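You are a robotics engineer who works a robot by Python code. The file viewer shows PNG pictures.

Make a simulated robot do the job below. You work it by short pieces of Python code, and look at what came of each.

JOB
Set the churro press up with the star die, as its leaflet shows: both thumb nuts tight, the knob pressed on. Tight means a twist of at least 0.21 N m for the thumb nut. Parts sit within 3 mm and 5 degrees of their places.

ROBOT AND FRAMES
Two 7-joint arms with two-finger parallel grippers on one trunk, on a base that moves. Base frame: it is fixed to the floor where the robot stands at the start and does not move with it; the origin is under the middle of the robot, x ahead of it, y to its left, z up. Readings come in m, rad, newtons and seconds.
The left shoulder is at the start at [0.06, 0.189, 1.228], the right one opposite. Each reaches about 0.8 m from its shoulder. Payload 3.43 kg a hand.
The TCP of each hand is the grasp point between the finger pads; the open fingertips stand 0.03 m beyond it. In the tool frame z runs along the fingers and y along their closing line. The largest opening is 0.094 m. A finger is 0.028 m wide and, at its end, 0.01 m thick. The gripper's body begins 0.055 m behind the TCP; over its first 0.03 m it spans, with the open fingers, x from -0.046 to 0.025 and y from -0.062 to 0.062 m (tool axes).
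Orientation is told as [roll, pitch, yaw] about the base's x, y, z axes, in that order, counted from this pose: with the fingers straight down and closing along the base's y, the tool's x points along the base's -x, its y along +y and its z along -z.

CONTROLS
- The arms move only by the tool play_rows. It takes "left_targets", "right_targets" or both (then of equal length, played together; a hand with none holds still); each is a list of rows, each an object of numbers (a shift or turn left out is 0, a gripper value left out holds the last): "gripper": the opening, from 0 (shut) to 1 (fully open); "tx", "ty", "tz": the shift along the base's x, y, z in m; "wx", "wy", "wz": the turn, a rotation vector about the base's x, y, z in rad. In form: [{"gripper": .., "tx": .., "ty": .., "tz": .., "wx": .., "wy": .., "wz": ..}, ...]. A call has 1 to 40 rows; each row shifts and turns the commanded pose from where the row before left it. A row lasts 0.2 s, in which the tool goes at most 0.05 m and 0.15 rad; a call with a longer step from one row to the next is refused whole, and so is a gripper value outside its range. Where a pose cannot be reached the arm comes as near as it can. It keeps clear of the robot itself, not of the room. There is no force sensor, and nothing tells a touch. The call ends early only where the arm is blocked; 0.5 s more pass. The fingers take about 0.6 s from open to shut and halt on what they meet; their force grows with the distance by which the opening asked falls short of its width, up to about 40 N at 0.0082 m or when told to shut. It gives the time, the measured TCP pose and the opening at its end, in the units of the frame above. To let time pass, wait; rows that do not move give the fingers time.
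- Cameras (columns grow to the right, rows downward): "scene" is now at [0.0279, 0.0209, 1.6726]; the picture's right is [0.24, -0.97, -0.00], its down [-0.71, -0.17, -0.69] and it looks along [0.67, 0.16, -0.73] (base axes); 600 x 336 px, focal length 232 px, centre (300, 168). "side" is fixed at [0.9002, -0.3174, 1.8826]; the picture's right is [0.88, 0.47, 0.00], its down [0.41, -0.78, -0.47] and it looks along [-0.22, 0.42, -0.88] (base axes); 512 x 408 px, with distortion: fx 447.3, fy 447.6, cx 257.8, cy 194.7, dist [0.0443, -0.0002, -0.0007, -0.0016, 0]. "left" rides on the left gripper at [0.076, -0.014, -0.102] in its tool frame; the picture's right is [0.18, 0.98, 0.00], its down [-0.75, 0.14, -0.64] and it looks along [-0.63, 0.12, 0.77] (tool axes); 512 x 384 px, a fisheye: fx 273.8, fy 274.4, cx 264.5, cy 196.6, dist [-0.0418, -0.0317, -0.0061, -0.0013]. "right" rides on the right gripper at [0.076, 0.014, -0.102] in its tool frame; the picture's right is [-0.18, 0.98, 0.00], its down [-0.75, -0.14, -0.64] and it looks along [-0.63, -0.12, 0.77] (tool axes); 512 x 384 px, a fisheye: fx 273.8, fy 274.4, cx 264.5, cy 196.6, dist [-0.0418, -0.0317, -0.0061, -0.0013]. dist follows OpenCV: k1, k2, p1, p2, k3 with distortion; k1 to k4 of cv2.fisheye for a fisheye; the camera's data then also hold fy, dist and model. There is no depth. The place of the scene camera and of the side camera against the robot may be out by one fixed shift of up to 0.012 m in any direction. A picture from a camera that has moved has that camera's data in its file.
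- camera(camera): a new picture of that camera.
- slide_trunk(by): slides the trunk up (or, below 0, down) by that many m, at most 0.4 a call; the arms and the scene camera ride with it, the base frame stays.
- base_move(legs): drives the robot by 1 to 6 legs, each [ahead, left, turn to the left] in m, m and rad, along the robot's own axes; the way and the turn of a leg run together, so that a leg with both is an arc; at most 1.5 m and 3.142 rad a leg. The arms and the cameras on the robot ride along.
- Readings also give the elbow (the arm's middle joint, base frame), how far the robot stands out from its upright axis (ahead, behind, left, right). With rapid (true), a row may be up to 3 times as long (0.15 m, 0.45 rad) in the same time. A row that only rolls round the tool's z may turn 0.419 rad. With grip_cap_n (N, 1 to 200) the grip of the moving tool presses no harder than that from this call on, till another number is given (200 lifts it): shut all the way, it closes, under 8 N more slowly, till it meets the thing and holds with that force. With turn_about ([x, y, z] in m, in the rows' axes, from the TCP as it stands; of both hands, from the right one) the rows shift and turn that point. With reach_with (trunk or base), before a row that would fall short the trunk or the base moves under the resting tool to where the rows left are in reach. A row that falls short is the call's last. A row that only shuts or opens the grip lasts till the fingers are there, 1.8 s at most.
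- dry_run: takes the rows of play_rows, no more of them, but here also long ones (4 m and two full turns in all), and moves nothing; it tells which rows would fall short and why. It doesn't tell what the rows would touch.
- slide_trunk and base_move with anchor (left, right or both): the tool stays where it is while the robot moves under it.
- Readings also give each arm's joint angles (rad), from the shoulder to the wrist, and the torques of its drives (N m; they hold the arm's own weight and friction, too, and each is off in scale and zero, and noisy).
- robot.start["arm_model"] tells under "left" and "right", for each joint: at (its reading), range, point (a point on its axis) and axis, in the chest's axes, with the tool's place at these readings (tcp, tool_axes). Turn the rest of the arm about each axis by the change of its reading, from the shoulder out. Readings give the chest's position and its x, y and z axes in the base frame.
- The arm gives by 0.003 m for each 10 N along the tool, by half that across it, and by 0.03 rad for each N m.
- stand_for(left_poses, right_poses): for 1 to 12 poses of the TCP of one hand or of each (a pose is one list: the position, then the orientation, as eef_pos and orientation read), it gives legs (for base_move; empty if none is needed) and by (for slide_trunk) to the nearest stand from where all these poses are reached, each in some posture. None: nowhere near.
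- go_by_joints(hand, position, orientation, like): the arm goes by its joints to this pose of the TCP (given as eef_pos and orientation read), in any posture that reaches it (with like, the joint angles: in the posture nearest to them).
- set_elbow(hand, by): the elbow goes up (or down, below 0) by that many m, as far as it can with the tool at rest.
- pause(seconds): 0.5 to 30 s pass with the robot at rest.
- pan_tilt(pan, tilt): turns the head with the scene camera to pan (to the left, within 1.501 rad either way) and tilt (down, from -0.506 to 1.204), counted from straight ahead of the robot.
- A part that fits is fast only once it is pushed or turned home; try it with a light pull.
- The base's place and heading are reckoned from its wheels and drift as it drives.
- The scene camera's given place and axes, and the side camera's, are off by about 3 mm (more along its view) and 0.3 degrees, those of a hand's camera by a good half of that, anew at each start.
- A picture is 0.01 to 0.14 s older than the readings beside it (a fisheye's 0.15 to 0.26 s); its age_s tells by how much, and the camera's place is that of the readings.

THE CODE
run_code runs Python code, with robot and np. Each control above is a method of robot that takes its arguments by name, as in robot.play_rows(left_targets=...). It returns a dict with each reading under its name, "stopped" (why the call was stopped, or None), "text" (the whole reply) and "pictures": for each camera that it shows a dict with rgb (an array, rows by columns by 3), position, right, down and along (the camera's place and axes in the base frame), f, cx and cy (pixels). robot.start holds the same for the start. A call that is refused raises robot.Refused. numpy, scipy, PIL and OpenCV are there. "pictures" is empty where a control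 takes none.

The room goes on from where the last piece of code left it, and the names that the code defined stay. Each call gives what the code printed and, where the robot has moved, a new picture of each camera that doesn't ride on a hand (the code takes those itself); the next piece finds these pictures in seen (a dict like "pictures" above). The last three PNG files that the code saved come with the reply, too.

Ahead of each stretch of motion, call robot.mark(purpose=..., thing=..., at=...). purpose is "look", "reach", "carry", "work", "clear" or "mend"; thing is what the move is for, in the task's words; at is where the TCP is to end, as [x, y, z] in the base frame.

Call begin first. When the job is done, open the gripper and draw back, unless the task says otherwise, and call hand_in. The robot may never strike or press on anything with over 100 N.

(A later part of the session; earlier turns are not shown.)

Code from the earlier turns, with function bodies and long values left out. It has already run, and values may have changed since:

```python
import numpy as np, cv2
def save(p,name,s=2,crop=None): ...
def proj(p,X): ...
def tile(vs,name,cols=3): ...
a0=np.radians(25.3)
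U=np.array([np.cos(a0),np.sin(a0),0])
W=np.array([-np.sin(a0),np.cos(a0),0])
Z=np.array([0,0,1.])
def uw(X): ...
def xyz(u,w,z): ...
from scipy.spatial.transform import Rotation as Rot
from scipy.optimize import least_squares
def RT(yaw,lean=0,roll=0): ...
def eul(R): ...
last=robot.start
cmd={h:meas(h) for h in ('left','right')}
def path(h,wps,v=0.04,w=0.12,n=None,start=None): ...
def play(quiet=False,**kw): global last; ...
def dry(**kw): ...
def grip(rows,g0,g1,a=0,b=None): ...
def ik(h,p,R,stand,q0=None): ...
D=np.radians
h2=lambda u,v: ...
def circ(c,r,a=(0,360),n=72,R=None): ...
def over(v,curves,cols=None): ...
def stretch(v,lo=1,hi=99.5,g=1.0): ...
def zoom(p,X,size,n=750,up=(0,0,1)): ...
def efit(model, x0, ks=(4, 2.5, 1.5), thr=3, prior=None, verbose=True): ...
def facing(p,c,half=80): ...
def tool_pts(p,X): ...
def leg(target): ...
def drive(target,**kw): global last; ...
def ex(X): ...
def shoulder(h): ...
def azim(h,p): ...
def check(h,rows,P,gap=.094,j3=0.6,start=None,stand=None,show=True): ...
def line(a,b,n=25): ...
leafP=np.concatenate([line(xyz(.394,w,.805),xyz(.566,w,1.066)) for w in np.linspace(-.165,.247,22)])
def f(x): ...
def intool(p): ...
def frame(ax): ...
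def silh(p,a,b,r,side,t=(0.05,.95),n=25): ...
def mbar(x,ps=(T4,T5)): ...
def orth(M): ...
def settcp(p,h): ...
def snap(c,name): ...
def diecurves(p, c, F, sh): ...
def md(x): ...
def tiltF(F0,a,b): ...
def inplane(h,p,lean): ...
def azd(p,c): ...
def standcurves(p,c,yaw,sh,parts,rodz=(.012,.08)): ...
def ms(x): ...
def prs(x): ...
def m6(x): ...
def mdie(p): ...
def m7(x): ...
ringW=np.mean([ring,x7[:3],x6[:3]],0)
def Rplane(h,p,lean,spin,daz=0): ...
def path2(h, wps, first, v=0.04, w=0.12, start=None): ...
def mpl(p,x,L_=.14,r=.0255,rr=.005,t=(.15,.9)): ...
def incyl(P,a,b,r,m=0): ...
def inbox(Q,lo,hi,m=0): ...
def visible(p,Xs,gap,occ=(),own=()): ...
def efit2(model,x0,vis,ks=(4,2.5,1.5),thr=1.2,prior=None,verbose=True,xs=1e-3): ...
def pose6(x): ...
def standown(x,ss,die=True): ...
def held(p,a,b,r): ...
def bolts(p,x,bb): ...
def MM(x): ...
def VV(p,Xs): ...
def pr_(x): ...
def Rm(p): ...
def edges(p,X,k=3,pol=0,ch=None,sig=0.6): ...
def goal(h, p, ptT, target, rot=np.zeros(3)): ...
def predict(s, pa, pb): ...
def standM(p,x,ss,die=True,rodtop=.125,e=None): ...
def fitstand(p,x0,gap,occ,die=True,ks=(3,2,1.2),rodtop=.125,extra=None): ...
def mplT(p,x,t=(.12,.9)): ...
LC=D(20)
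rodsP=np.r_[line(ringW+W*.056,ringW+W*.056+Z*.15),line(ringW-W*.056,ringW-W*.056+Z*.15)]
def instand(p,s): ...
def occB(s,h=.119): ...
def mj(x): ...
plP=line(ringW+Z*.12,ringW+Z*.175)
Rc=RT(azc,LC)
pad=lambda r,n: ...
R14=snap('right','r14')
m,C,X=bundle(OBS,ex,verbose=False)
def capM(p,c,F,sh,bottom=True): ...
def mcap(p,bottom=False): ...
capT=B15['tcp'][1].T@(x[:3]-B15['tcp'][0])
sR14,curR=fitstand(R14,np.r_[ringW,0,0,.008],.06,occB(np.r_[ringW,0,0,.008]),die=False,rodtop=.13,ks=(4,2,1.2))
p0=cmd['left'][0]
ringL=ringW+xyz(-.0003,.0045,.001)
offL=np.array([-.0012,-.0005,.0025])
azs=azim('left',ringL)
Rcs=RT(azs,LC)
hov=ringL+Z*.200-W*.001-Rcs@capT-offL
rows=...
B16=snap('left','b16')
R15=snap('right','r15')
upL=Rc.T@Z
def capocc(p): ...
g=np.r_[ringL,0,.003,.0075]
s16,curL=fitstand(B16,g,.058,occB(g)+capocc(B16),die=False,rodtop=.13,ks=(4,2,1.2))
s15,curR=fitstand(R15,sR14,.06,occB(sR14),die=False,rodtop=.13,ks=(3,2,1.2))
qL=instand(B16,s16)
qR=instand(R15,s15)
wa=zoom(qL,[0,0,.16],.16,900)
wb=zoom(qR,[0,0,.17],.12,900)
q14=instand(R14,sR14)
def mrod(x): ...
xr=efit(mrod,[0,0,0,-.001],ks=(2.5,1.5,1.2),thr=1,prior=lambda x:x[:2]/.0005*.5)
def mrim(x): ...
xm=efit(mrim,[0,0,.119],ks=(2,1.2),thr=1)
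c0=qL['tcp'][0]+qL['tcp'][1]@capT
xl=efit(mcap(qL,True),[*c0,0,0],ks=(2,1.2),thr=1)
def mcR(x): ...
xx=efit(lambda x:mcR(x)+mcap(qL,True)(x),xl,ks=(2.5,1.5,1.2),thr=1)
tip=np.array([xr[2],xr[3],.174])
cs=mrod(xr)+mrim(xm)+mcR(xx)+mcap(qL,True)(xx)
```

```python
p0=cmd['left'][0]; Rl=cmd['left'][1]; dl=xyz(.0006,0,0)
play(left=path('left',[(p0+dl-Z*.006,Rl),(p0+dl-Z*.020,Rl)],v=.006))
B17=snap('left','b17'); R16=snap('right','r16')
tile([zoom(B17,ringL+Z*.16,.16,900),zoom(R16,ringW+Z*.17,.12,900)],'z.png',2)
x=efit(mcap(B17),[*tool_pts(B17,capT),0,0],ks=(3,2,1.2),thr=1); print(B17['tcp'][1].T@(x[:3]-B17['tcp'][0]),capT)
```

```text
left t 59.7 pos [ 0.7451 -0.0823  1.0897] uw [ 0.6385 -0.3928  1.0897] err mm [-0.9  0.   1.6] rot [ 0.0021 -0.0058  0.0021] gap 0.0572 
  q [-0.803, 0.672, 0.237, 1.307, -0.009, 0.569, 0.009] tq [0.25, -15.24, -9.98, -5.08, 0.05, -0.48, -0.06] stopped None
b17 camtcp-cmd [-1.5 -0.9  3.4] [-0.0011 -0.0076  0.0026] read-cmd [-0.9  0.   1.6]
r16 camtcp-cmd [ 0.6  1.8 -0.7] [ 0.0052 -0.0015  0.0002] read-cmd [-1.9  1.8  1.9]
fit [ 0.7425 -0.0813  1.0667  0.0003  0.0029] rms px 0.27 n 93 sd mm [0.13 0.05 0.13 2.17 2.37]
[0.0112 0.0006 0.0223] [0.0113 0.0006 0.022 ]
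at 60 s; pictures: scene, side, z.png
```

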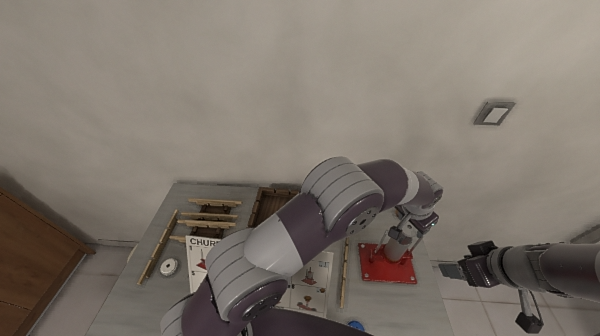

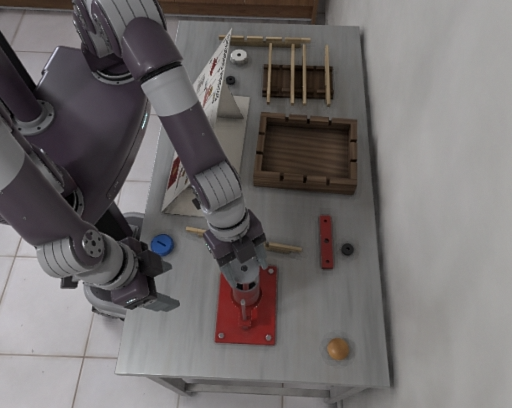

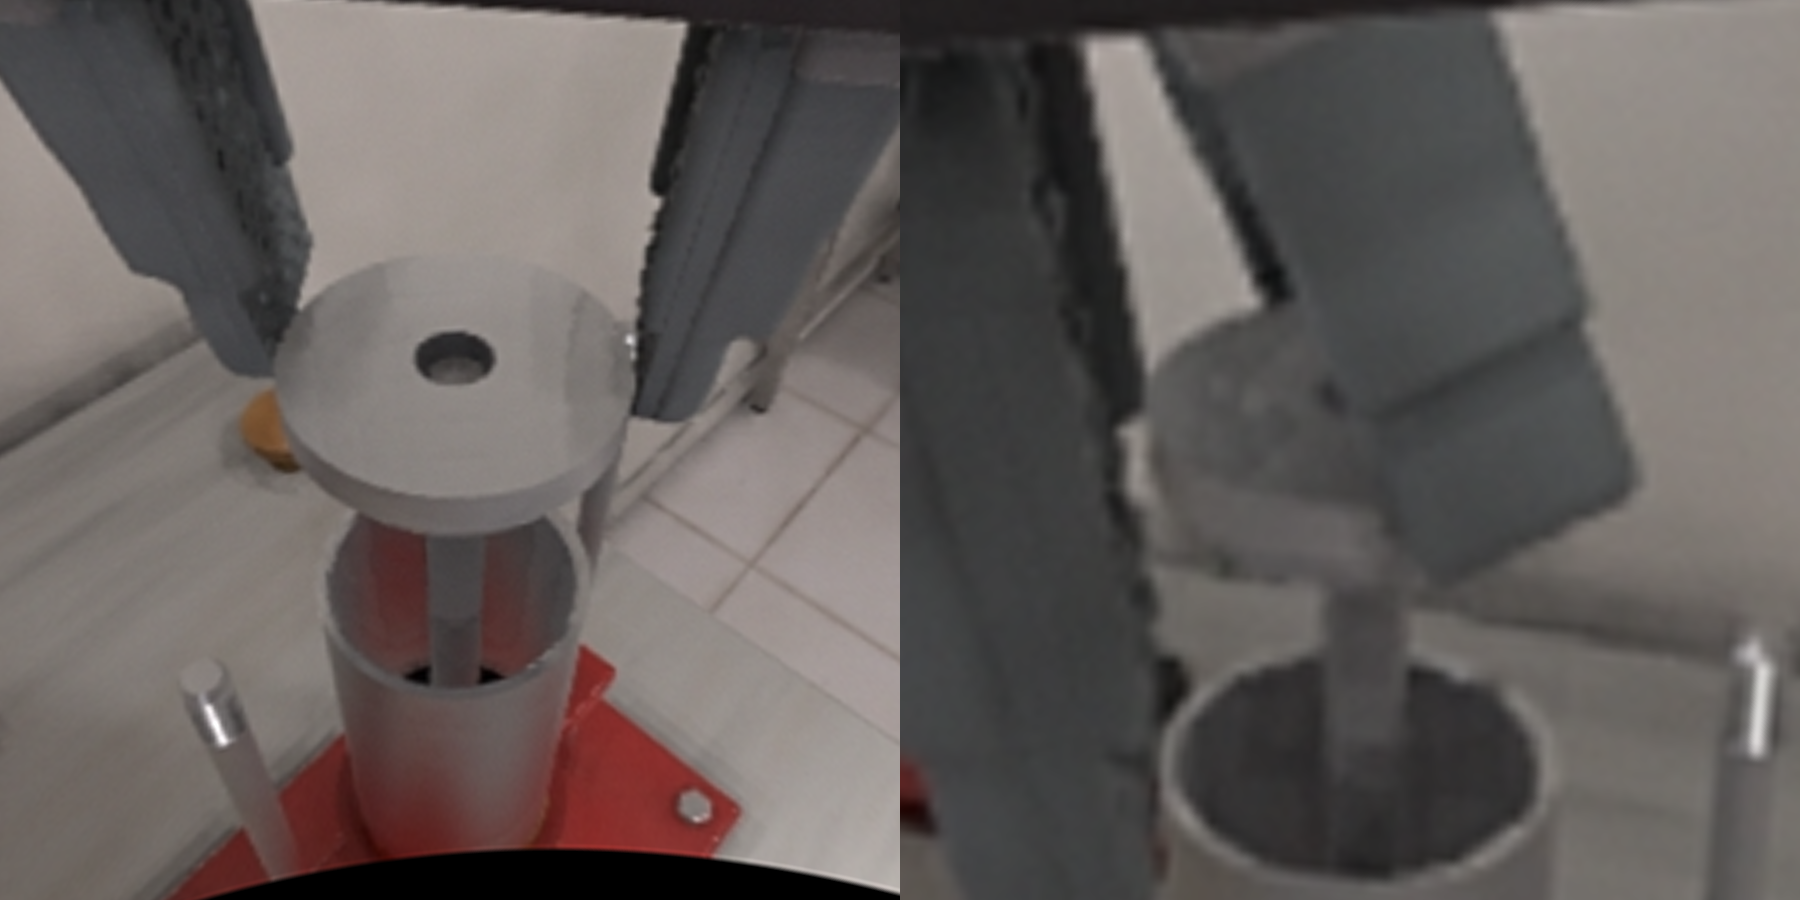

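```python
p0=cmd['left'][0]; dl=xyz(0,.0012,0)
rows=path('left',[(p0+dl-Z*.04,Rl),(p0+dl-Z*.0532,Rl)],v=.009)
check('left',rows,np.r_[rodsP+W*.004],gap=.058,j3=.25,show=False)
play(left=rows)
B18=snap('left','b18'); R17=snap('right','r17')
s18,curL=fitstand(B18,predict(s16,B16,B18),.058,occB(s16,.127),die=False,rodtop=.13,ks=(4,2,1.2))
qL=instand(B18,s18)
x=efit(mcap(qL),[*(qL['tcp'][0]+qL['tcp'][1]@capT),0,0],ks=(3,2,1.2),thr=1)
tile([zoom(B18,ringL+Z*.12,.16,900),zoom(R17,ringW+Z*.13,.12,900)],'z.png',2)
```

```text
min mm {'finger': 18, 'body': 43, 'cam': 81, 'wrist': 75, 'fore': 150}
left t 61.8 pos [ 0.7443 -0.0803  1.0427] uw [ 0.6386 -0.3907  1.0427] err mm [-1.2  1.   7.8] rot [ 0.0007 -0.0119  0.0028] gap 0.0572 
  q [-0.799, 0.74, 0.284, 1.3, -0.017, 0.457, 0.016] tq [0.06, -10.49, -6.15, -2.43, -0.1, 0.06, 0.02] stopped None
b18 camtcp-cmd [-1.6 -0.   8.4] [ 0.0015 -0.0135  0.0041] read-cmd [-1.2  1.   7.8]
r17 camtcp-cmd [-1.2  1.5  0.9] [ 0.006  -0.0035  0.003 ] read-cmd [-2.9  1.8  0.2]
rms 0.38 med 0.11 n 131
stand [ 0.6351 -0.3892  0.8862] [0.002  0.0074 0.0085]
fit [ 0.0012  0.0008  0.1328  0.0143 -0.0196] rms px 0.28 n 85 sd mm [0.12 0.12 0.15 2.49 2.5 ]
at 62 s; pictures: scene, side, z.png
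```

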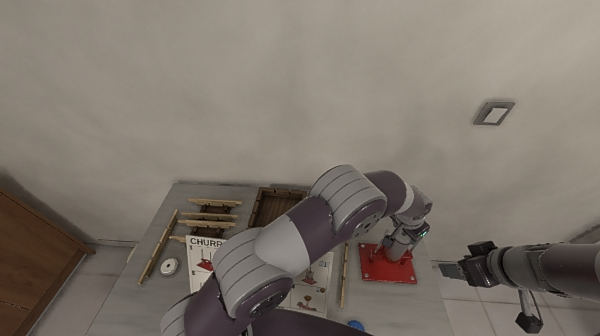

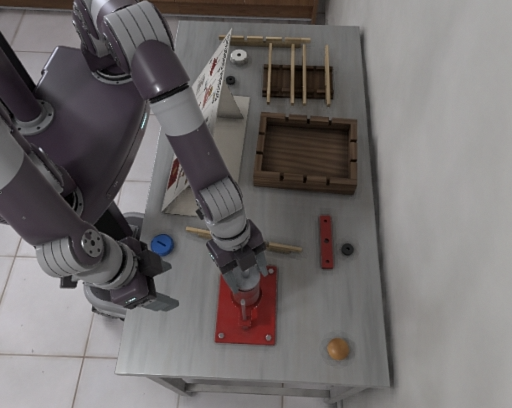

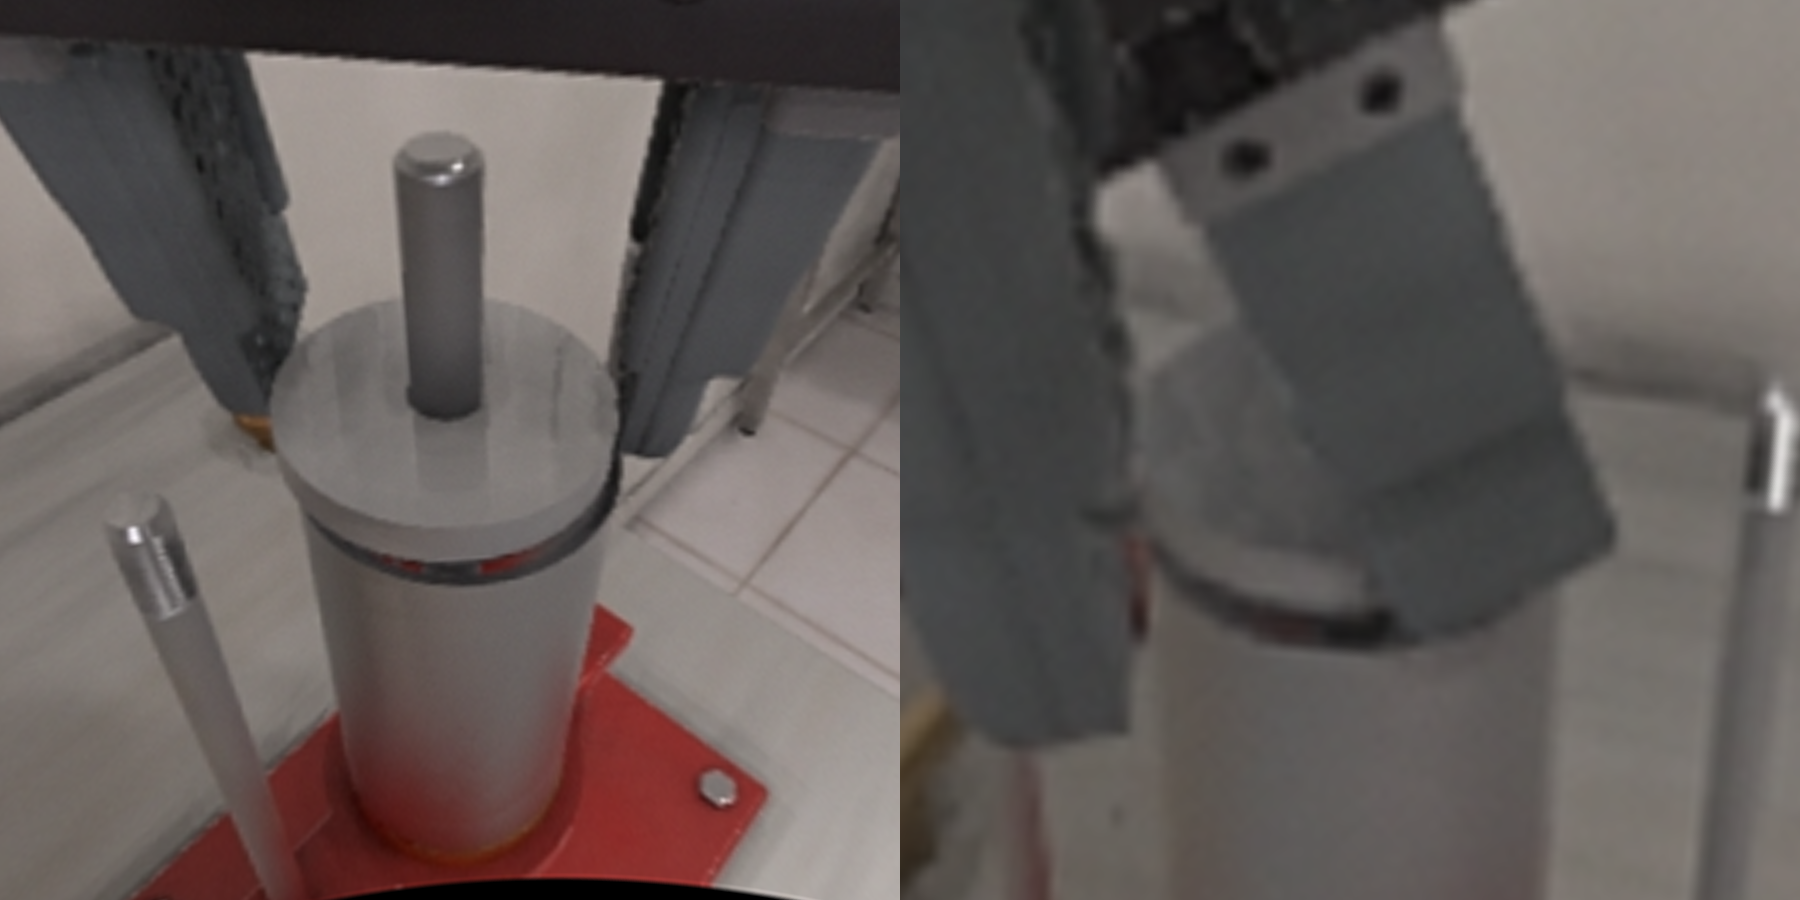

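```python
s17,curR=fitstand(R17,sR14,.06,occB(sR14),die=False,rodtop=.13,ks=(3,2,1.2)); qR=instand(R17,s17)
def mb2(x):
    t=x[:3]; b=np.array([0,0,.009]); aL,aR=azd(qL,t),azd(qR,t); out=[(qL,circ(t,.029,(aL-60,aL+60),30),0),(qR,circ(t,.029,(aR-60,aR+5),20),0)]
    for sd in (1,-1): out+=[(qL,silh(qL,b,t,.029,sd,(.5,.93),20),0),(qR,silh(qR,b,t,.029,sd,(.4,.75),20),0)]
    return out
xm=efit(mb2,[0,0,.118],ks=(1.8,1.2),thr=1)
print('cap-barrel',(x[:3]-xm)*1e3)
cs=mb2(xm)+mcap(qL,True)(x)
tile([over(stretch(zoom(qL,[0,0,.11],.11,900)),[c[1] for c in cs if c[0] is qL]),over(stretch(zoom(qR,[0,0,.11],.11,900)),[c[1] for c in cs if c[0] is qR]+[circ(x[:3]-Z*.008,.029,facing(qR,x[:3]),30)])],'z.png',2)
```

```text
rms 0.39 med 0.17 n 327
stand [ 0.6365 -0.3943  0.8852] [-0.0099  0.0044  0.0084]
fit [-0.0003 -0.0009  0.1185] rms px 0.37 n 124 sd mm [0.12 0.11 0.22]
cap-barrel [ 1.5043  1.7216 14.332 ]
at 62 s; pictures: z.png
```

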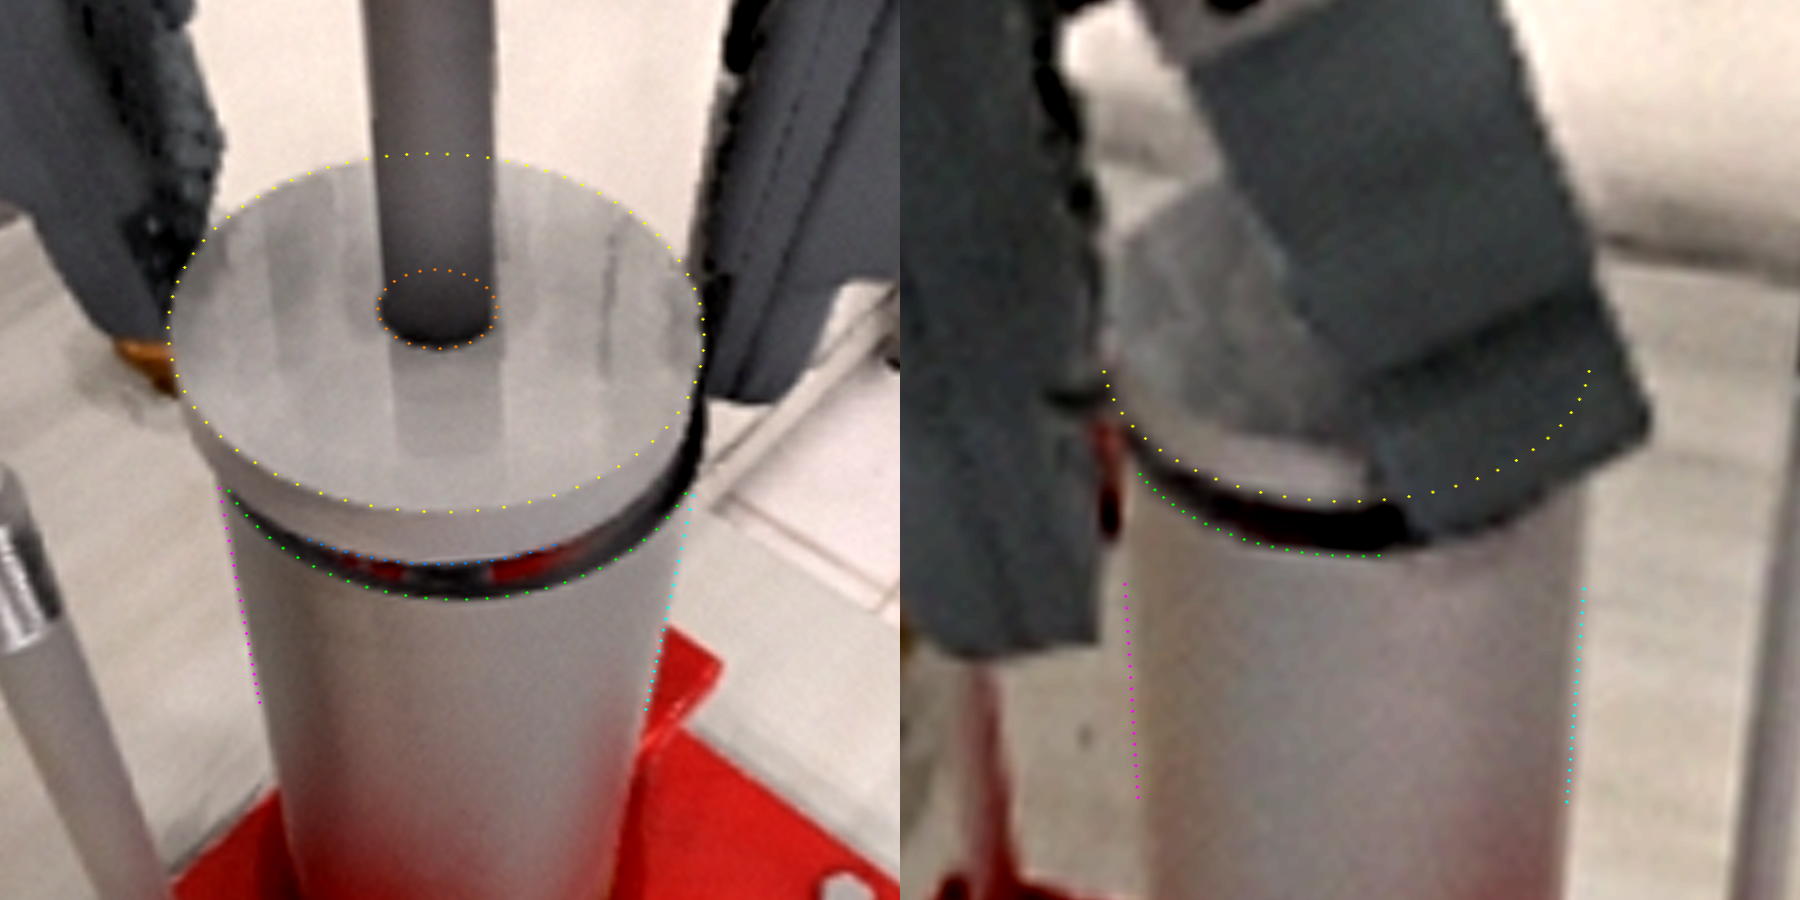

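```python
robot.mark(purpose="mend",thing="barrel cap",at=list(cmd['left'][0]+xyz(-.0015,-.0018,0)))
dl=xyz(-.0016,-.0018,0)
def mv(d,**k): return dict(tx=float(d[0]),ty=float(d[1]),tz=float(d[2]),**k)
play(left=[mv(Z*.0055+dl*.2),mv(dl*.8),mv(-Z*.0005),mv(-Z*.0025),mv(-Z*.0025)])
B19=snap('left','b19'); R18=snap('right','r18')
s19,curL=fitstand(B19,predict(s18,B18,B19),.058,occB(s16,.127),die=False,rodtop=.13,ks=(4,2,1.2))
qL=instand(B19,s19)
x=efit(mcap(qL),[*(qL['tcp'][0]+qL['tcp'][1]@capT),0,0],ks=(3,2,1.2),thr=1)
tile([zoom(B19,ringL+Z*.12,.13,900),zoom(R18,ringW+Z*.12,.12,900)],'z.png',2)
```

```text
left t 63.2 pos [ 0.7439 -0.0827  1.0392] uw [ 0.6372 -0.3927  1.0392] err mm [-0.9  0.9  4.3] rot [-0.0027 -0.0065  0.0007] gap 0.0567 
  q [-0.803, 0.745, 0.288, 1.299, -0.007, 0.45, 0.01] tq [0.4, -13.87, -8.35, -3.68, -0.08, 0.01, -0.09] stopped None
b19 camtcp-cmd [-1.3 -0.7  2.9] [-0.0027 -0.0072  0.002 ] read-cmd [-0.9  0.9  4.3]
r18 camtcp-cmd [-0.5  0.7  0.9] [ 0.0053 -0.0036 -0.0008] read-cmd [-1.5  0.9  0.5]
rms 0.37 med 0.17 n 196
stand [ 0.6355 -0.3907  0.8856] [0.0005 0.0028 0.0076]
fit [-0.0004 -0.0008  0.1281  0.0196 -0.021 ] rms px 0.34 n 87 sd mm [0.14 0.14 0.18 3.05 2.94]
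at 63 s; pictures: scene, side, z.png
```

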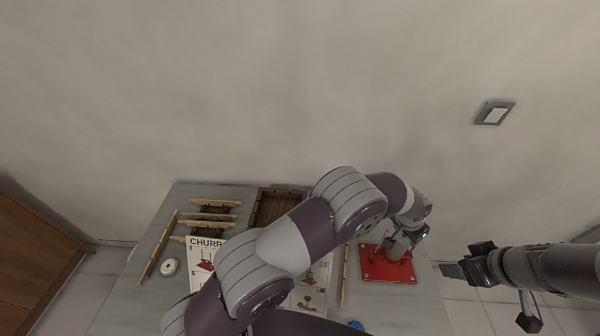

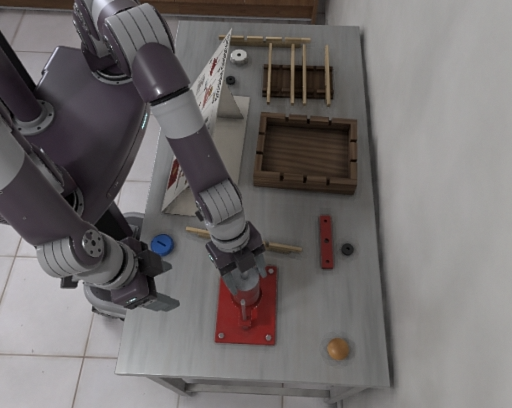

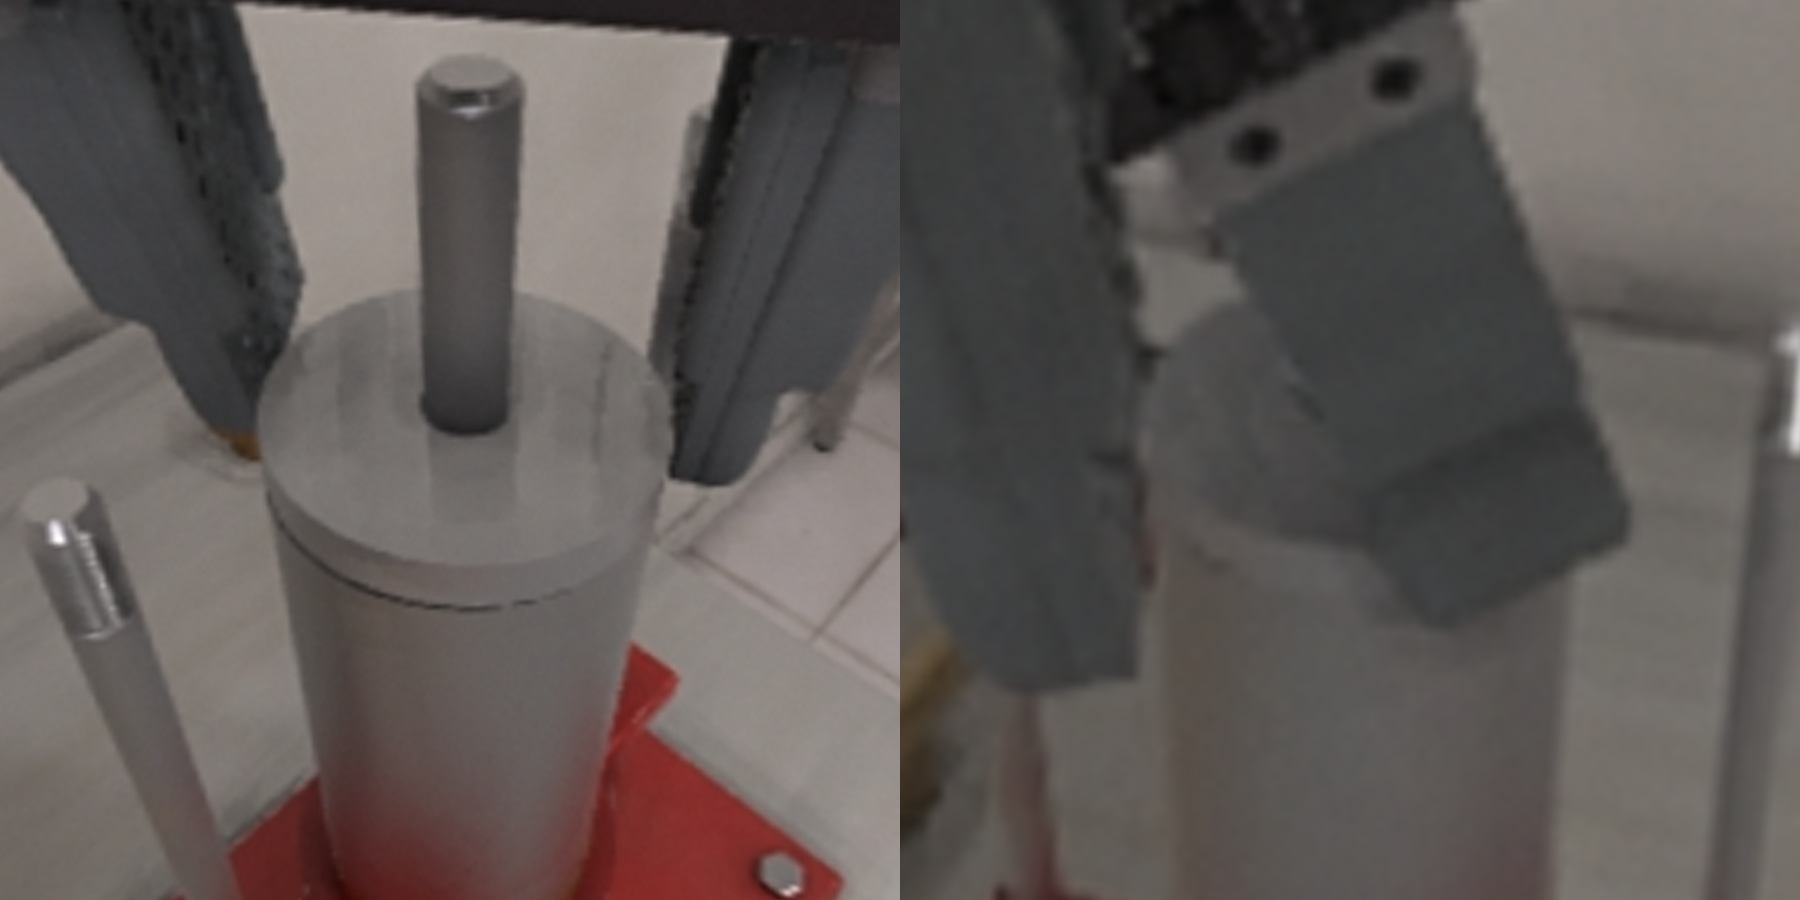

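```python
S3=(*xyz(.305,-.20,0)[:2],a0+D(5)); st3=(*S3,1.227)
for n,h,p,R in [('bar','right',xyz(.83,-.224,.835),RT(a0+D(90),0)),('bar hover','right',xyz(.636,-.394,1.12),RT(a0+D(90),0)),('nutR','right',xyz(.884,-.243,.835),RT(a0,0)),('nutR up','right',xyz(.884,-.243,.89),RT(a0,0)),('nutR on','right',xyz(.636,-.45,1.09),RT(a0,0)),('nutL','left',xyz(.544,.31,.835),RT(a0-D(80),D(12))),('nutL on','left',xyz(.636,-.335,1.10),RT(a0,0)),('knob','right',xyz(.85,-.492,.85),RT(a0,0))]:
    q,e,pts=ik(h,p,R,st3); print('  ',n,np.round(q,2),round(e,4),'elbow',uw(pts[3]),'wrist',uw(pts[5]))
p0=cmd['left'][0]; parkL=xyz(.515,-.155,1.16)
rows=path2('left',[(p0+Z*.05,LC,0,0),(p0+xyz(-.008,.025,.095),LC,0,0),(parkL,D(25),0,D(-38))],(LC,0,0))
grip(rows,.07,.094,3)
check('left',rows,np.r_[leafP,rodsP+W*.004,plP+W*.004],gap=.07,j3=.3); dry(left=rows)
```

```text
bar [-0.25  1.18  0.4   1.    0.    0.56 -1.23] 0.0 elbow [ 0.6675 -0.2814  1.2513] wrist [ 0.83  -0.224  1.04 ]
   bar hover [ 0.13 -0.07  0.4   2.2  -0.    0.62 -1.61] 0.0 elbow [ 0.451  -0.3862  1.5252] wrist [ 0.636 -0.394  1.325]
   nutR [-0.18  1.34  0.4   0.6   0.    0.8   0.27] 0.0 elbow [ 0.6738 -0.3014  1.2036] wrist [ 0.884 -0.243  1.04 ]
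   nutR up [-0.18  1.16  0.4   0.78  0.    0.8   0.27] 0.0 elbow [ 0.6732 -0.3016  1.2578] wrist [ 0.884 -0.243  1.095]
   nutR on [ 0.34  0.04  0.4   2.2  -0.    0.5  -0.25] 0.0 elbow [ 0.4805 -0.4096  1.5153] wrist [ 0.636 -0.45   1.295]
   nutL [ 1.    1.06  0.4   1.41 -2.85 -0.45  0.38] 0.0 elbow [0.4871 0.2588 1.287 ] wrist [0.5365 0.352  1.0355]
   nutL on [-0.94  0.44  0.4   1.43  0.    0.87  0.85] 0.0 elbow [ 0.4841 -0.163   1.4523] wrist [ 0.6359 -0.3351  1.305 ]
   knob [ 0.32  1.15  0.4   1.01 -0.    0.59 -0.23] 0.0 elbow [ 0.6761 -0.4518  1.2612] wrist [ 0.85  -0.492  1.055]
[ 0.638 -0.394  1.046] [-0.8   0.74  0.3   1.27  0.    0.49 -0.  ] 0.0 {'finger': 18, 'body': 40, 'cam': 89, 'wrist': 65, 'fore': 144}
[ 0.638 -0.394  1.073] [-0.8   0.69  0.3   1.26  0.    0.55 -0.  ] 0.0 {'finger': 23, 'body': 65, 'cam': 110, 'wrist': 90, 'fore': 169}
[ 0.636 -0.388  1.107] [-0.8   0.61  0.3   1.27  0.    0.61 -0.  ] 0.0 {'finger': 36, 'body': 99, 'cam': 141, 'wrist': 125, 'fore': 204}
[ 0.629 -0.367  1.131] [-0.78  0.51  0.3   1.36  0.    0.62 -0.  ] 0.0 {'finger': 52, 'body': 129, 'cam': 154, 'wrist': 154, 'fore': 233}
[ 0.62  -0.346  1.139] [-0.77  0.43  0.3   1.48  0.01  0.58 -0.03] 0.0 {'finger': 63, 'body': 144, 'cam': 148, 'wrist': 170, 'fore': 246}
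[ 0.609 -0.322  1.145] [-0.75  0.35  0.3   1.6   0.05  0.54 -0.11] 0.0 {'finger': 81, 'body': 159, 'cam': 142, 'wrist': 184, 'fore': 242}
[ 0.596 -0.295  1.151] [-0.73  0.25  0.3   1.74  0.13  0.49 -0.26] 0.0 {'finger': 99, 'body': 152, 'cam': 138, 'wrist': 174, 'fore': 237}
[ 0.58  -0.266  1.155] [-0.69  0.16  0.3   1.88  0.24  0.45 -0.48] 0.0 {'finger': 110, 'body': 141, 'cam': 139, 'wrist': 167, 'fore': 235}
[ 0.562 -0.233  1.158] [-0.64  0.06  0.3   2.02  0.41  0.43 -0.78] 0.0 {'finger': 86, 'body': 134, 'cam': 142, 'wrist': 163, 'fore': 236}
[ 0.541 -0.198  1.159] [-0.56 -0.04  0.31  2.16  0.59  0.44 -1.13] 0.0 {'finger': 66, 'body': 133, 'cam': 145, 'wrist': 165, 'fore': 238}
[ 0.522 -0.167  1.16 ] [-0.48 -0.13  0.3   2.27  0.7   0.49 -1.41] 0.0 {'finger': 60, 'body': 133, 'cam': 146, 'wrist': 167, 'fore': 239}
[ 0.515 -0.155  1.16 ] [-0.44 -0.16  0.3   2.32  0.73  0.52 -1.51] 0.0 {'finger': 60, 'body': 133, 'cam': 146, 'wrist': 168, 'fore': 239}
min mm {'finger': 18, 'body': 40, 'cam': 89, 'wrist': 65, 'fore': 144}
every row is in reach
at 63 s; pictures: scene, side
```

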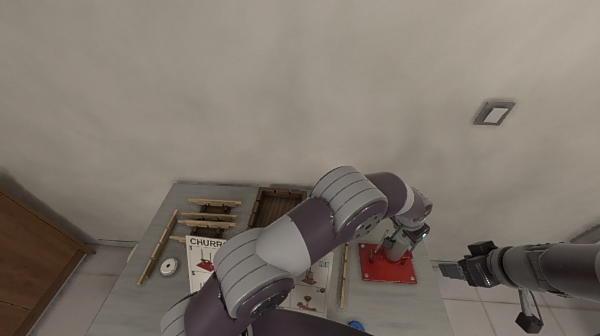

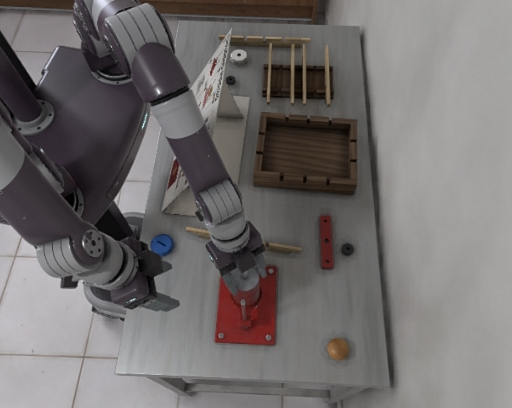

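```python
for r in rows: r.pop('gripper',None)
robot.mark(purpose="clear",thing="barrel cap",at=list(parkL))
play(left=[dict(gripper=.072/.094)],quiet=True)
play(left=rows)
B20=snap('left','b20'); R19=snap('right','r19')
tile([zoom(B20,ringL+Z*.10,.22,900),zoom(R19,ringW+Z*.10,.22,900)],'z.png',2)
print(leg(S3), last['stands out'])
```

```text
left t 67.0 pos [0.5307 0.0844 1.1601] uw [ 0.5159 -0.1505  1.1601] err mm [-1.1  4.4  0.1] rot [-0.0032 -0.0038  0.0001] gap 0.0719 
  q [-0.433, -0.236, 0.417, 2.264, 0.726, 0.529, -1.511] tq [-0.23, -4.99, -6.53, -4.42, 0.38, -0.11, -0.1] stopped None
b20 camtcp-cmd [-0.9  3.2  0.5] [-0.0046 -0.0046  0.0029] read-cmd [-1.1  4.4  0.1]
r19 camtcp-cmd [-2.3  0.9 -0.7] [ 0.0054 -0.0032 -0.0003] read-cmd [-2.   1.3  0.4]
[0.07386723212716291, -0.08480500127151022, 0.24883476335428178] [0.36, 0.265, 0.275, 0.369]
at 67 s; pictures: scene, side, z.png
```

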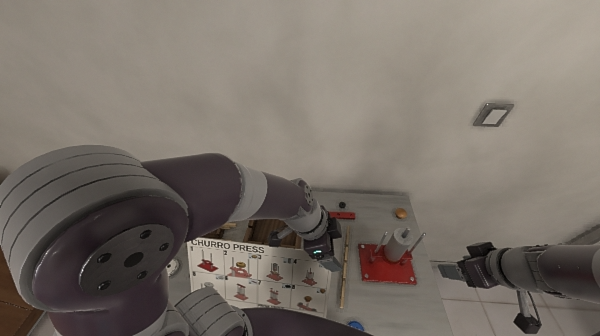

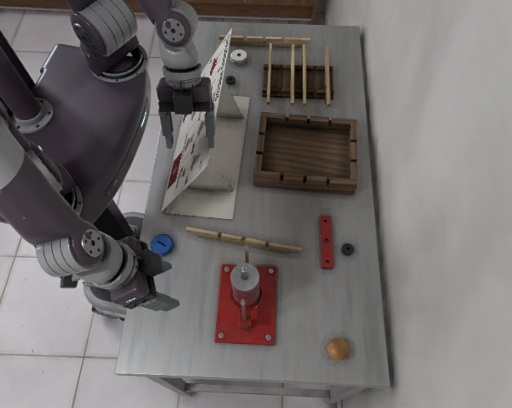

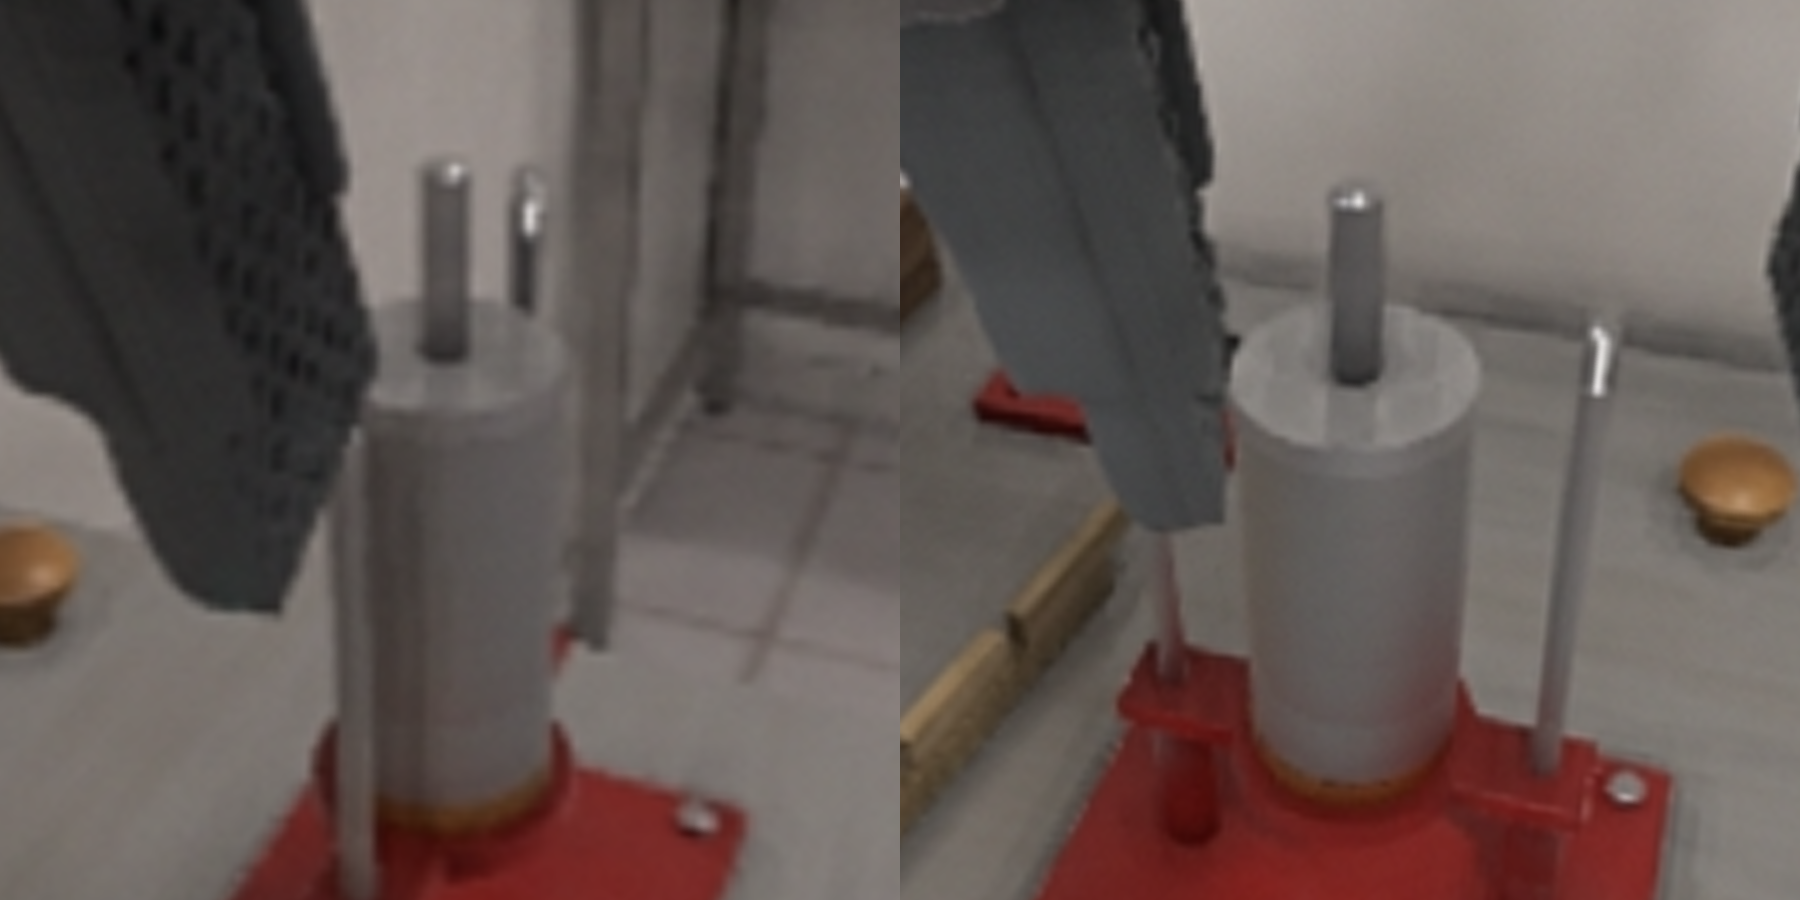

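```python
robot.mark(purpose="reach",thing="crossbar",at=list(xyz(.83,-.224,.835)))
drive(S3)
B21=snap('left','b21'); R20=snap('right','r20'); save(B21,'l.png',2); save(R20,'r.png',2)
print(uw(shoulder('left')),uw(shoulder('right')))
```

```text
time_s: 68.7
left_eef_pos: [0.5978, 0.1009, 1.1608]
left_orientation: [0.0, -0.439, -0.819]
left_finger_gap: 0.0719
left_joint angles: [-0.435, -0.236, 0.415, 2.264, 0.723, 0.531, -1.506]
left_joint torques: [0.0, -4.29, -6.39, -4.29, 0.18, -0.01, 0.0]
left_elbow: [0.3349, 0.1489, 1.5302]
right_eef_pos: [0.7771, -0.1439, 1.1396]
right_orientation: [-0.066, -0.383, 1.059]
right_finger_gap: 0.0597
right_joint angles: [0.611, -0.108, 0.29, 2.36, 0.735, 0.485, -1.773]
right_joint torques: [-0.15, -4.78, -9.81, -4.68, 0.16, 0.08, 0.0]
right_elbow: [0.5436, -0.1843, 1.5351]
trunk travel left (down, up): [-0.799, 0.191]
robot x, y, heading: [0.3517, -0.049, 0.522]
stands out: [0.361, 0.256, 0.274, 0.37]
chest position: [0.3567, -0.0479, 1.2266]
chest axes: [[0.8674, 0.4975, -0.0014], [-0.4975, 0.8674, 0.0014], [0.0019, -0.0005, 1.0]]
head pan, tilt: [0.237, 0.812]
b21 camtcp-cmd [ 0.8 -0.3  0.7] [-0.0015 -0.0021  0.0003] read-cmd [0. 0. 0.]
r20 camtcp-cmd [0.8 0.2 1.1] [ 0.0012 -0.0009  0.0024] read-cmd [0. 0. 0.]
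[ 0.3454 -0.0029  1.2273] [ 0.3753 -0.3794  1.2268]
at 69 s; pictures: scene, side, l.png, r.png
```

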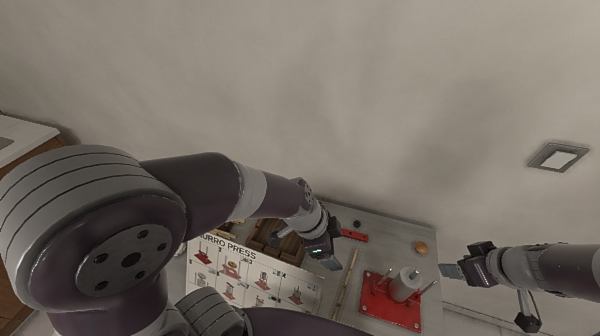

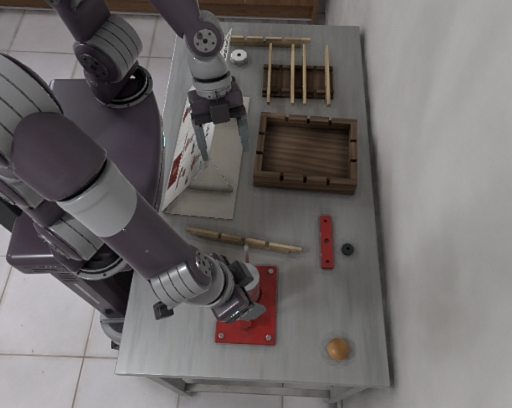

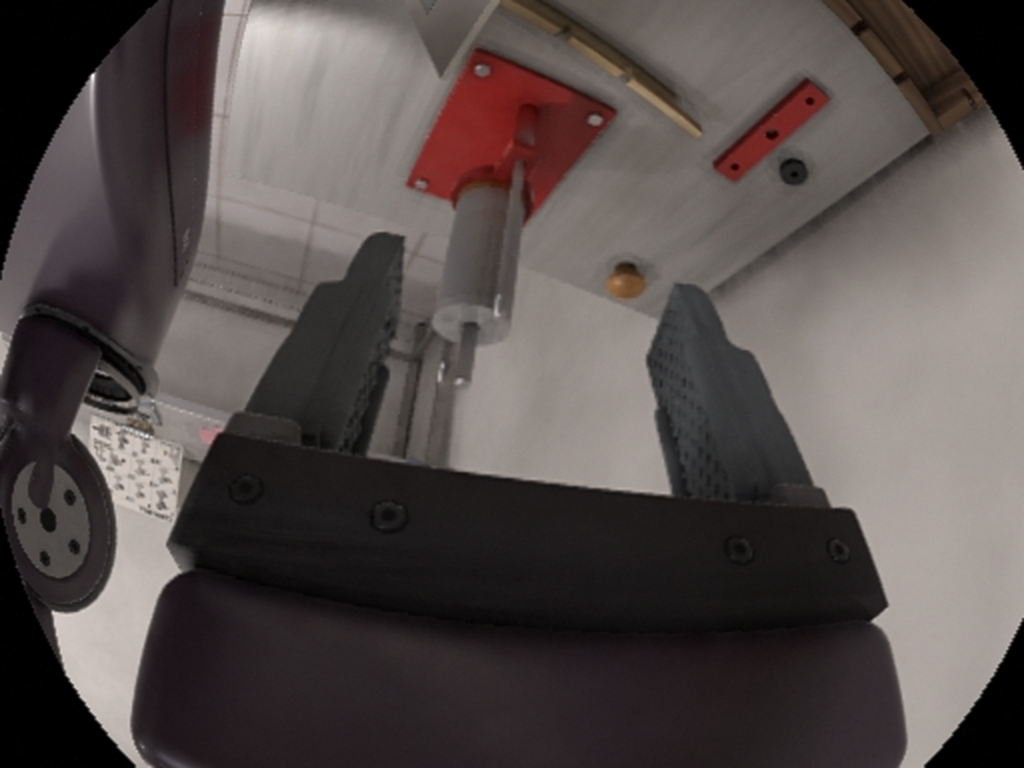

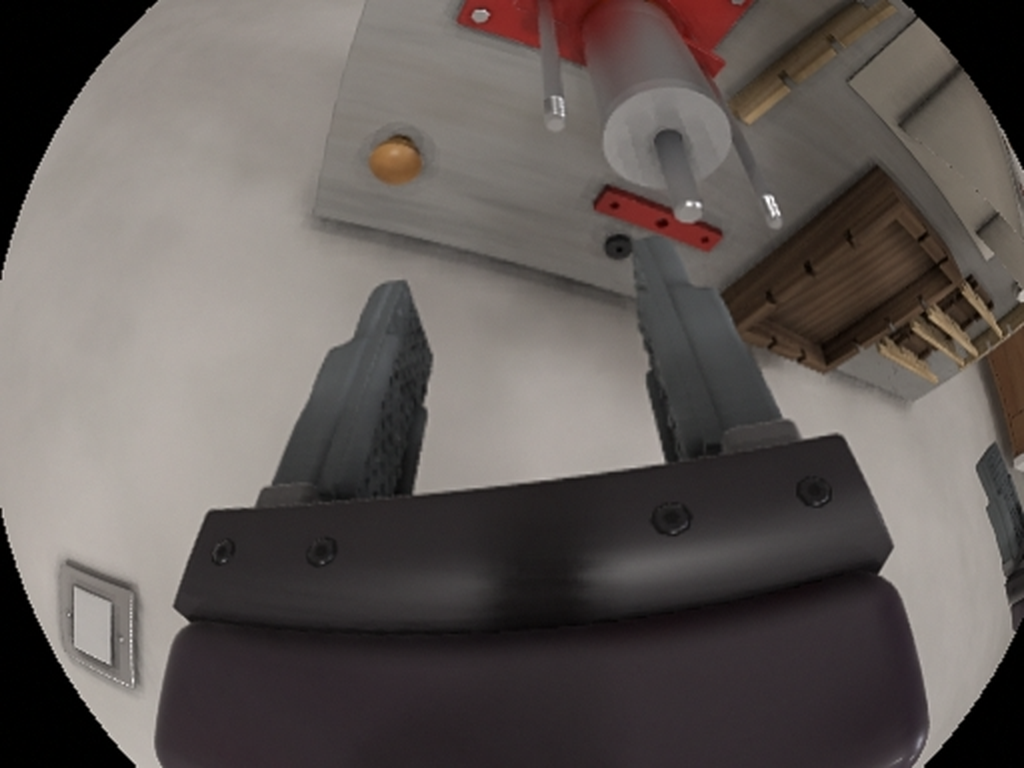

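```python
def reg(p,obs):
    P=np.array([o[0] for o in obs]); uv=np.array([o[1] for o in obs])
    T=lambda x,P:(P-ringW)@Rot.from_rotvec(x[3:6]).as_matrix().T+ringW+x[:3]
    s=least_squares(lambda x:np.r_[((proj(p,T(x,P))-uv)/.5).ravel(),x[3:5]/.003],np.zeros(6),x_scale=1e-3,loss='soft_l1')
    print('shift',uw(s.x[:3])*1e3,'rot',s.x[3:],'res',np.round(s.fun[:-2]*.5,1)); return s.x,(lambda P:T(s.x,np.asarray(P)))
Fs=Rot.from_euler('z',a0+.0075).as_matrix(); SP=lambda *q:ringW+Fs@np.array(q)
xl_,TL=reg(B21,[(X['boltNL'],h2(482,70)),(X['boltFL'],h2(595,120)),(X['boltNR'],h2(421,185)),(X['bar1'],h2(810,101)),(X['bar0'],h2(772,134)),(X['bar2'],h2(734,167)),(X['nutR'],h2(795,174)),(SP(0,0,.174),h2(462,383))])
xr_,TR=reg(R20,[(X['boltFR'],h2(481,16)),(X['bar1'],h2(705,240)),(X['bar0'],h2(662,223)),(X['bar2'],h2(615,205)),(X['nutR'],h2(618,249)),(SP(0,0,.174),h2(688,213)),(SP(0,-.056,.151),h2(555,124)),(SP(0,.056,.151),h2(775,224))])
XR={k:TR(X[k]) for k in X}; ringR=TR(ringW); ringL=TL(ringW)
print({k:uw(XR[k]) for k in ('bar0','bar1','bar2','nutR','knob')},uw(ringR),uw(ringL))
d=XR['bar1']-XR['bar2']; yawB=np.arctan2(d[1],d[0]); print(np.degrees(yawB-a0),np.linalg.norm(d))
rodsP=np.r_[line(ringR+W*.056,ringR+W*.056+Z*.151),line(ringR-W*.056,ringR-W*.056+Z*.151),line(ringR+Z*.12,ringR+Z*.174),circ(ringR+Z*.127,.029,n=12)]
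p0=cmd['right'][0]; e0=eul(cmd['right'][1]); 
gb=np.r_[XR['bar0'][:2],.8335]; spB=yawB-azim('right',gb)
daz0=(e0[2]-azim('right',p0))-D(10); print(np.degrees([spB,daz0]), Rot.from_matrix(Rplane('right',p0,D(22),D(10),D(42))@cmd['right'][1].T).magnitude())
rows=path2('right',[(xyz(.735,-.375,1.10),D(10),D(38),D(12)),(xyz(.81,-.26,1.0),0,D(62),0),(gb+Z*.07,0,spB,0)],(D(22),D(10),D(42)))
grip(rows,.06,.046,len(rows)-5)
check('right',rows,rodsP,gap=.06,j3=.35); dry(right=rows)
```

```text
shift [1.3695 6.2749 1.197 ] rot [-0.0001 -0.0002 -0.0003] res [ 0.2  0.1  0.2 -0.2 -0.  -0.  -0.1 -0.  -0.3  0.1  0.4 -0.1 -0.1 -0.1 -0.1  0.2]
shift [ 3.1103 -1.9117 -0.8752] rot [-0.0022  0.0067  0.    ] res [-0.1  0.  -0.4  0.2 -0.1  0.   0.1  0.2  0.6  0.2  1.4  0.2 -0.1 -0.1 -0.6 -0.4]
{'bar0': array([ 0.8329, -0.2263,  0.8108]), 'bar1': array([ 0.8318, -0.1703,  0.811 ]), 'bar2': array([ 0.8341, -0.2818,  0.8109]), 'nutR': array([ 0.8867, -0.2454,  0.812 ]), 'knob': array([ 0.8525, -0.4932,  0.8243])} [ 0.6395 -0.3957  0.8841] [ 0.6377 -0.3875  0.8862]
91.19058710735635 0.11150335927028243
[72.6969 42.6754] 0.0063807765959790095
[ 0.65  -0.455  1.138] [ 0.55 -0.12  0.34  2.31  0.67  0.46 -1.68] 0.0 {'finger': 52, 'body': 134, 'cam': 179, 'wrist': 167, 'fore': 244}
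[ 0.673 -0.437  1.131] [ 0.4  -0.06  0.35  2.25  0.51  0.4  -1.45] 0.0 {'finger': 38, 'body': 119, 'cam': 162, 'wrist': 154, 'fore': 230}
[ 0.7   -0.413  1.121] [ 0.25  0.03  0.35  2.15  0.29  0.39 -1.18] 0.0 {'finger': 39, 'body': 104, 'cam': 140, 'wrist': 142, 'fore': 216}
[ 0.723 -0.389  1.108] [ 0.14  0.13  0.35  2.05  0.14  0.43 -1.01] 0.0 {'finger': 58, 'body': 97, 'cam': 122, 'wrist': 136, 'fore': 208}
[ 0.743 -0.364  1.094] [ 0.05  0.23  0.35  1.94  0.07  0.47 -0.96] 0.0 {'finger': 70, 'body': 99, 'cam': 111, 'wrist': 136, 'fore': 204}
[ 0.762 -0.337  1.076] [-0.02  0.34  0.35  1.82  0.03  0.53 -0.95] 0.0 {'finger': 83, 'body': 107, 'cam': 105, 'wrist': 141, 'fore': 203}
[ 0.779 -0.309  1.055] [-0.09  0.46  0.35  1.69  0.01  0.59 -0.97] 0.0 {'finger': 99, 'body': 110, 'cam': 107, 'wrist': 151, 'fore': 207}
[ 0.795 -0.284  1.032] [-0.14  0.57  0.35  1.56  0.    0.64 -1.01] 0.0 {'finger': 120, 'body': 119, 'cam': 116, 'wrist': 155, 'fore': 211}
[ 0.808 -0.264  1.006] [-0.18  0.68  0.35  1.45  0.    0.66 -1.07] 0.0 {'finger': 140, 'body': 131, 'cam': 128, 'wrist': 160, 'fore': 208}
[ 0.818 -0.249  0.978] [-0.21  0.78  0.35  1.36  0.    0.65 -1.14] 0.0 {'finger': 156, 'body': 143, 'cam': 130, 'wrist': 162, 'fore': 200}
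[ 0.826 -0.236  0.944] [-0.23  0.89  0.35  1.27  0.    0.64 -1.2 ] 0.0 {'finger': 170, 'body': 156, 'cam': 134, 'wrist': 166, 'fore': 187}
[ 0.831 -0.229  0.915] [-0.24  0.98  0.35  1.19  0.    0.62 -1.25] 0.0 {'finger': 179, 'body': 164, 'cam': 141, 'wrist': 171, 'fore': 175}
[ 0.833 -0.226  0.904] [-0.24  1.02  0.35  1.16  0.    0.62 -1.27] 0.0 {'finger': 182, 'body': 166, 'cam': 144, 'wrist': 174, 'fore': 169}
min mm {'finger': 38, 'body': 97, 'cam': 105, 'wrist': 136, 'fore': 169}
every row is in reach
at 69 s; pictures: scene, side
```

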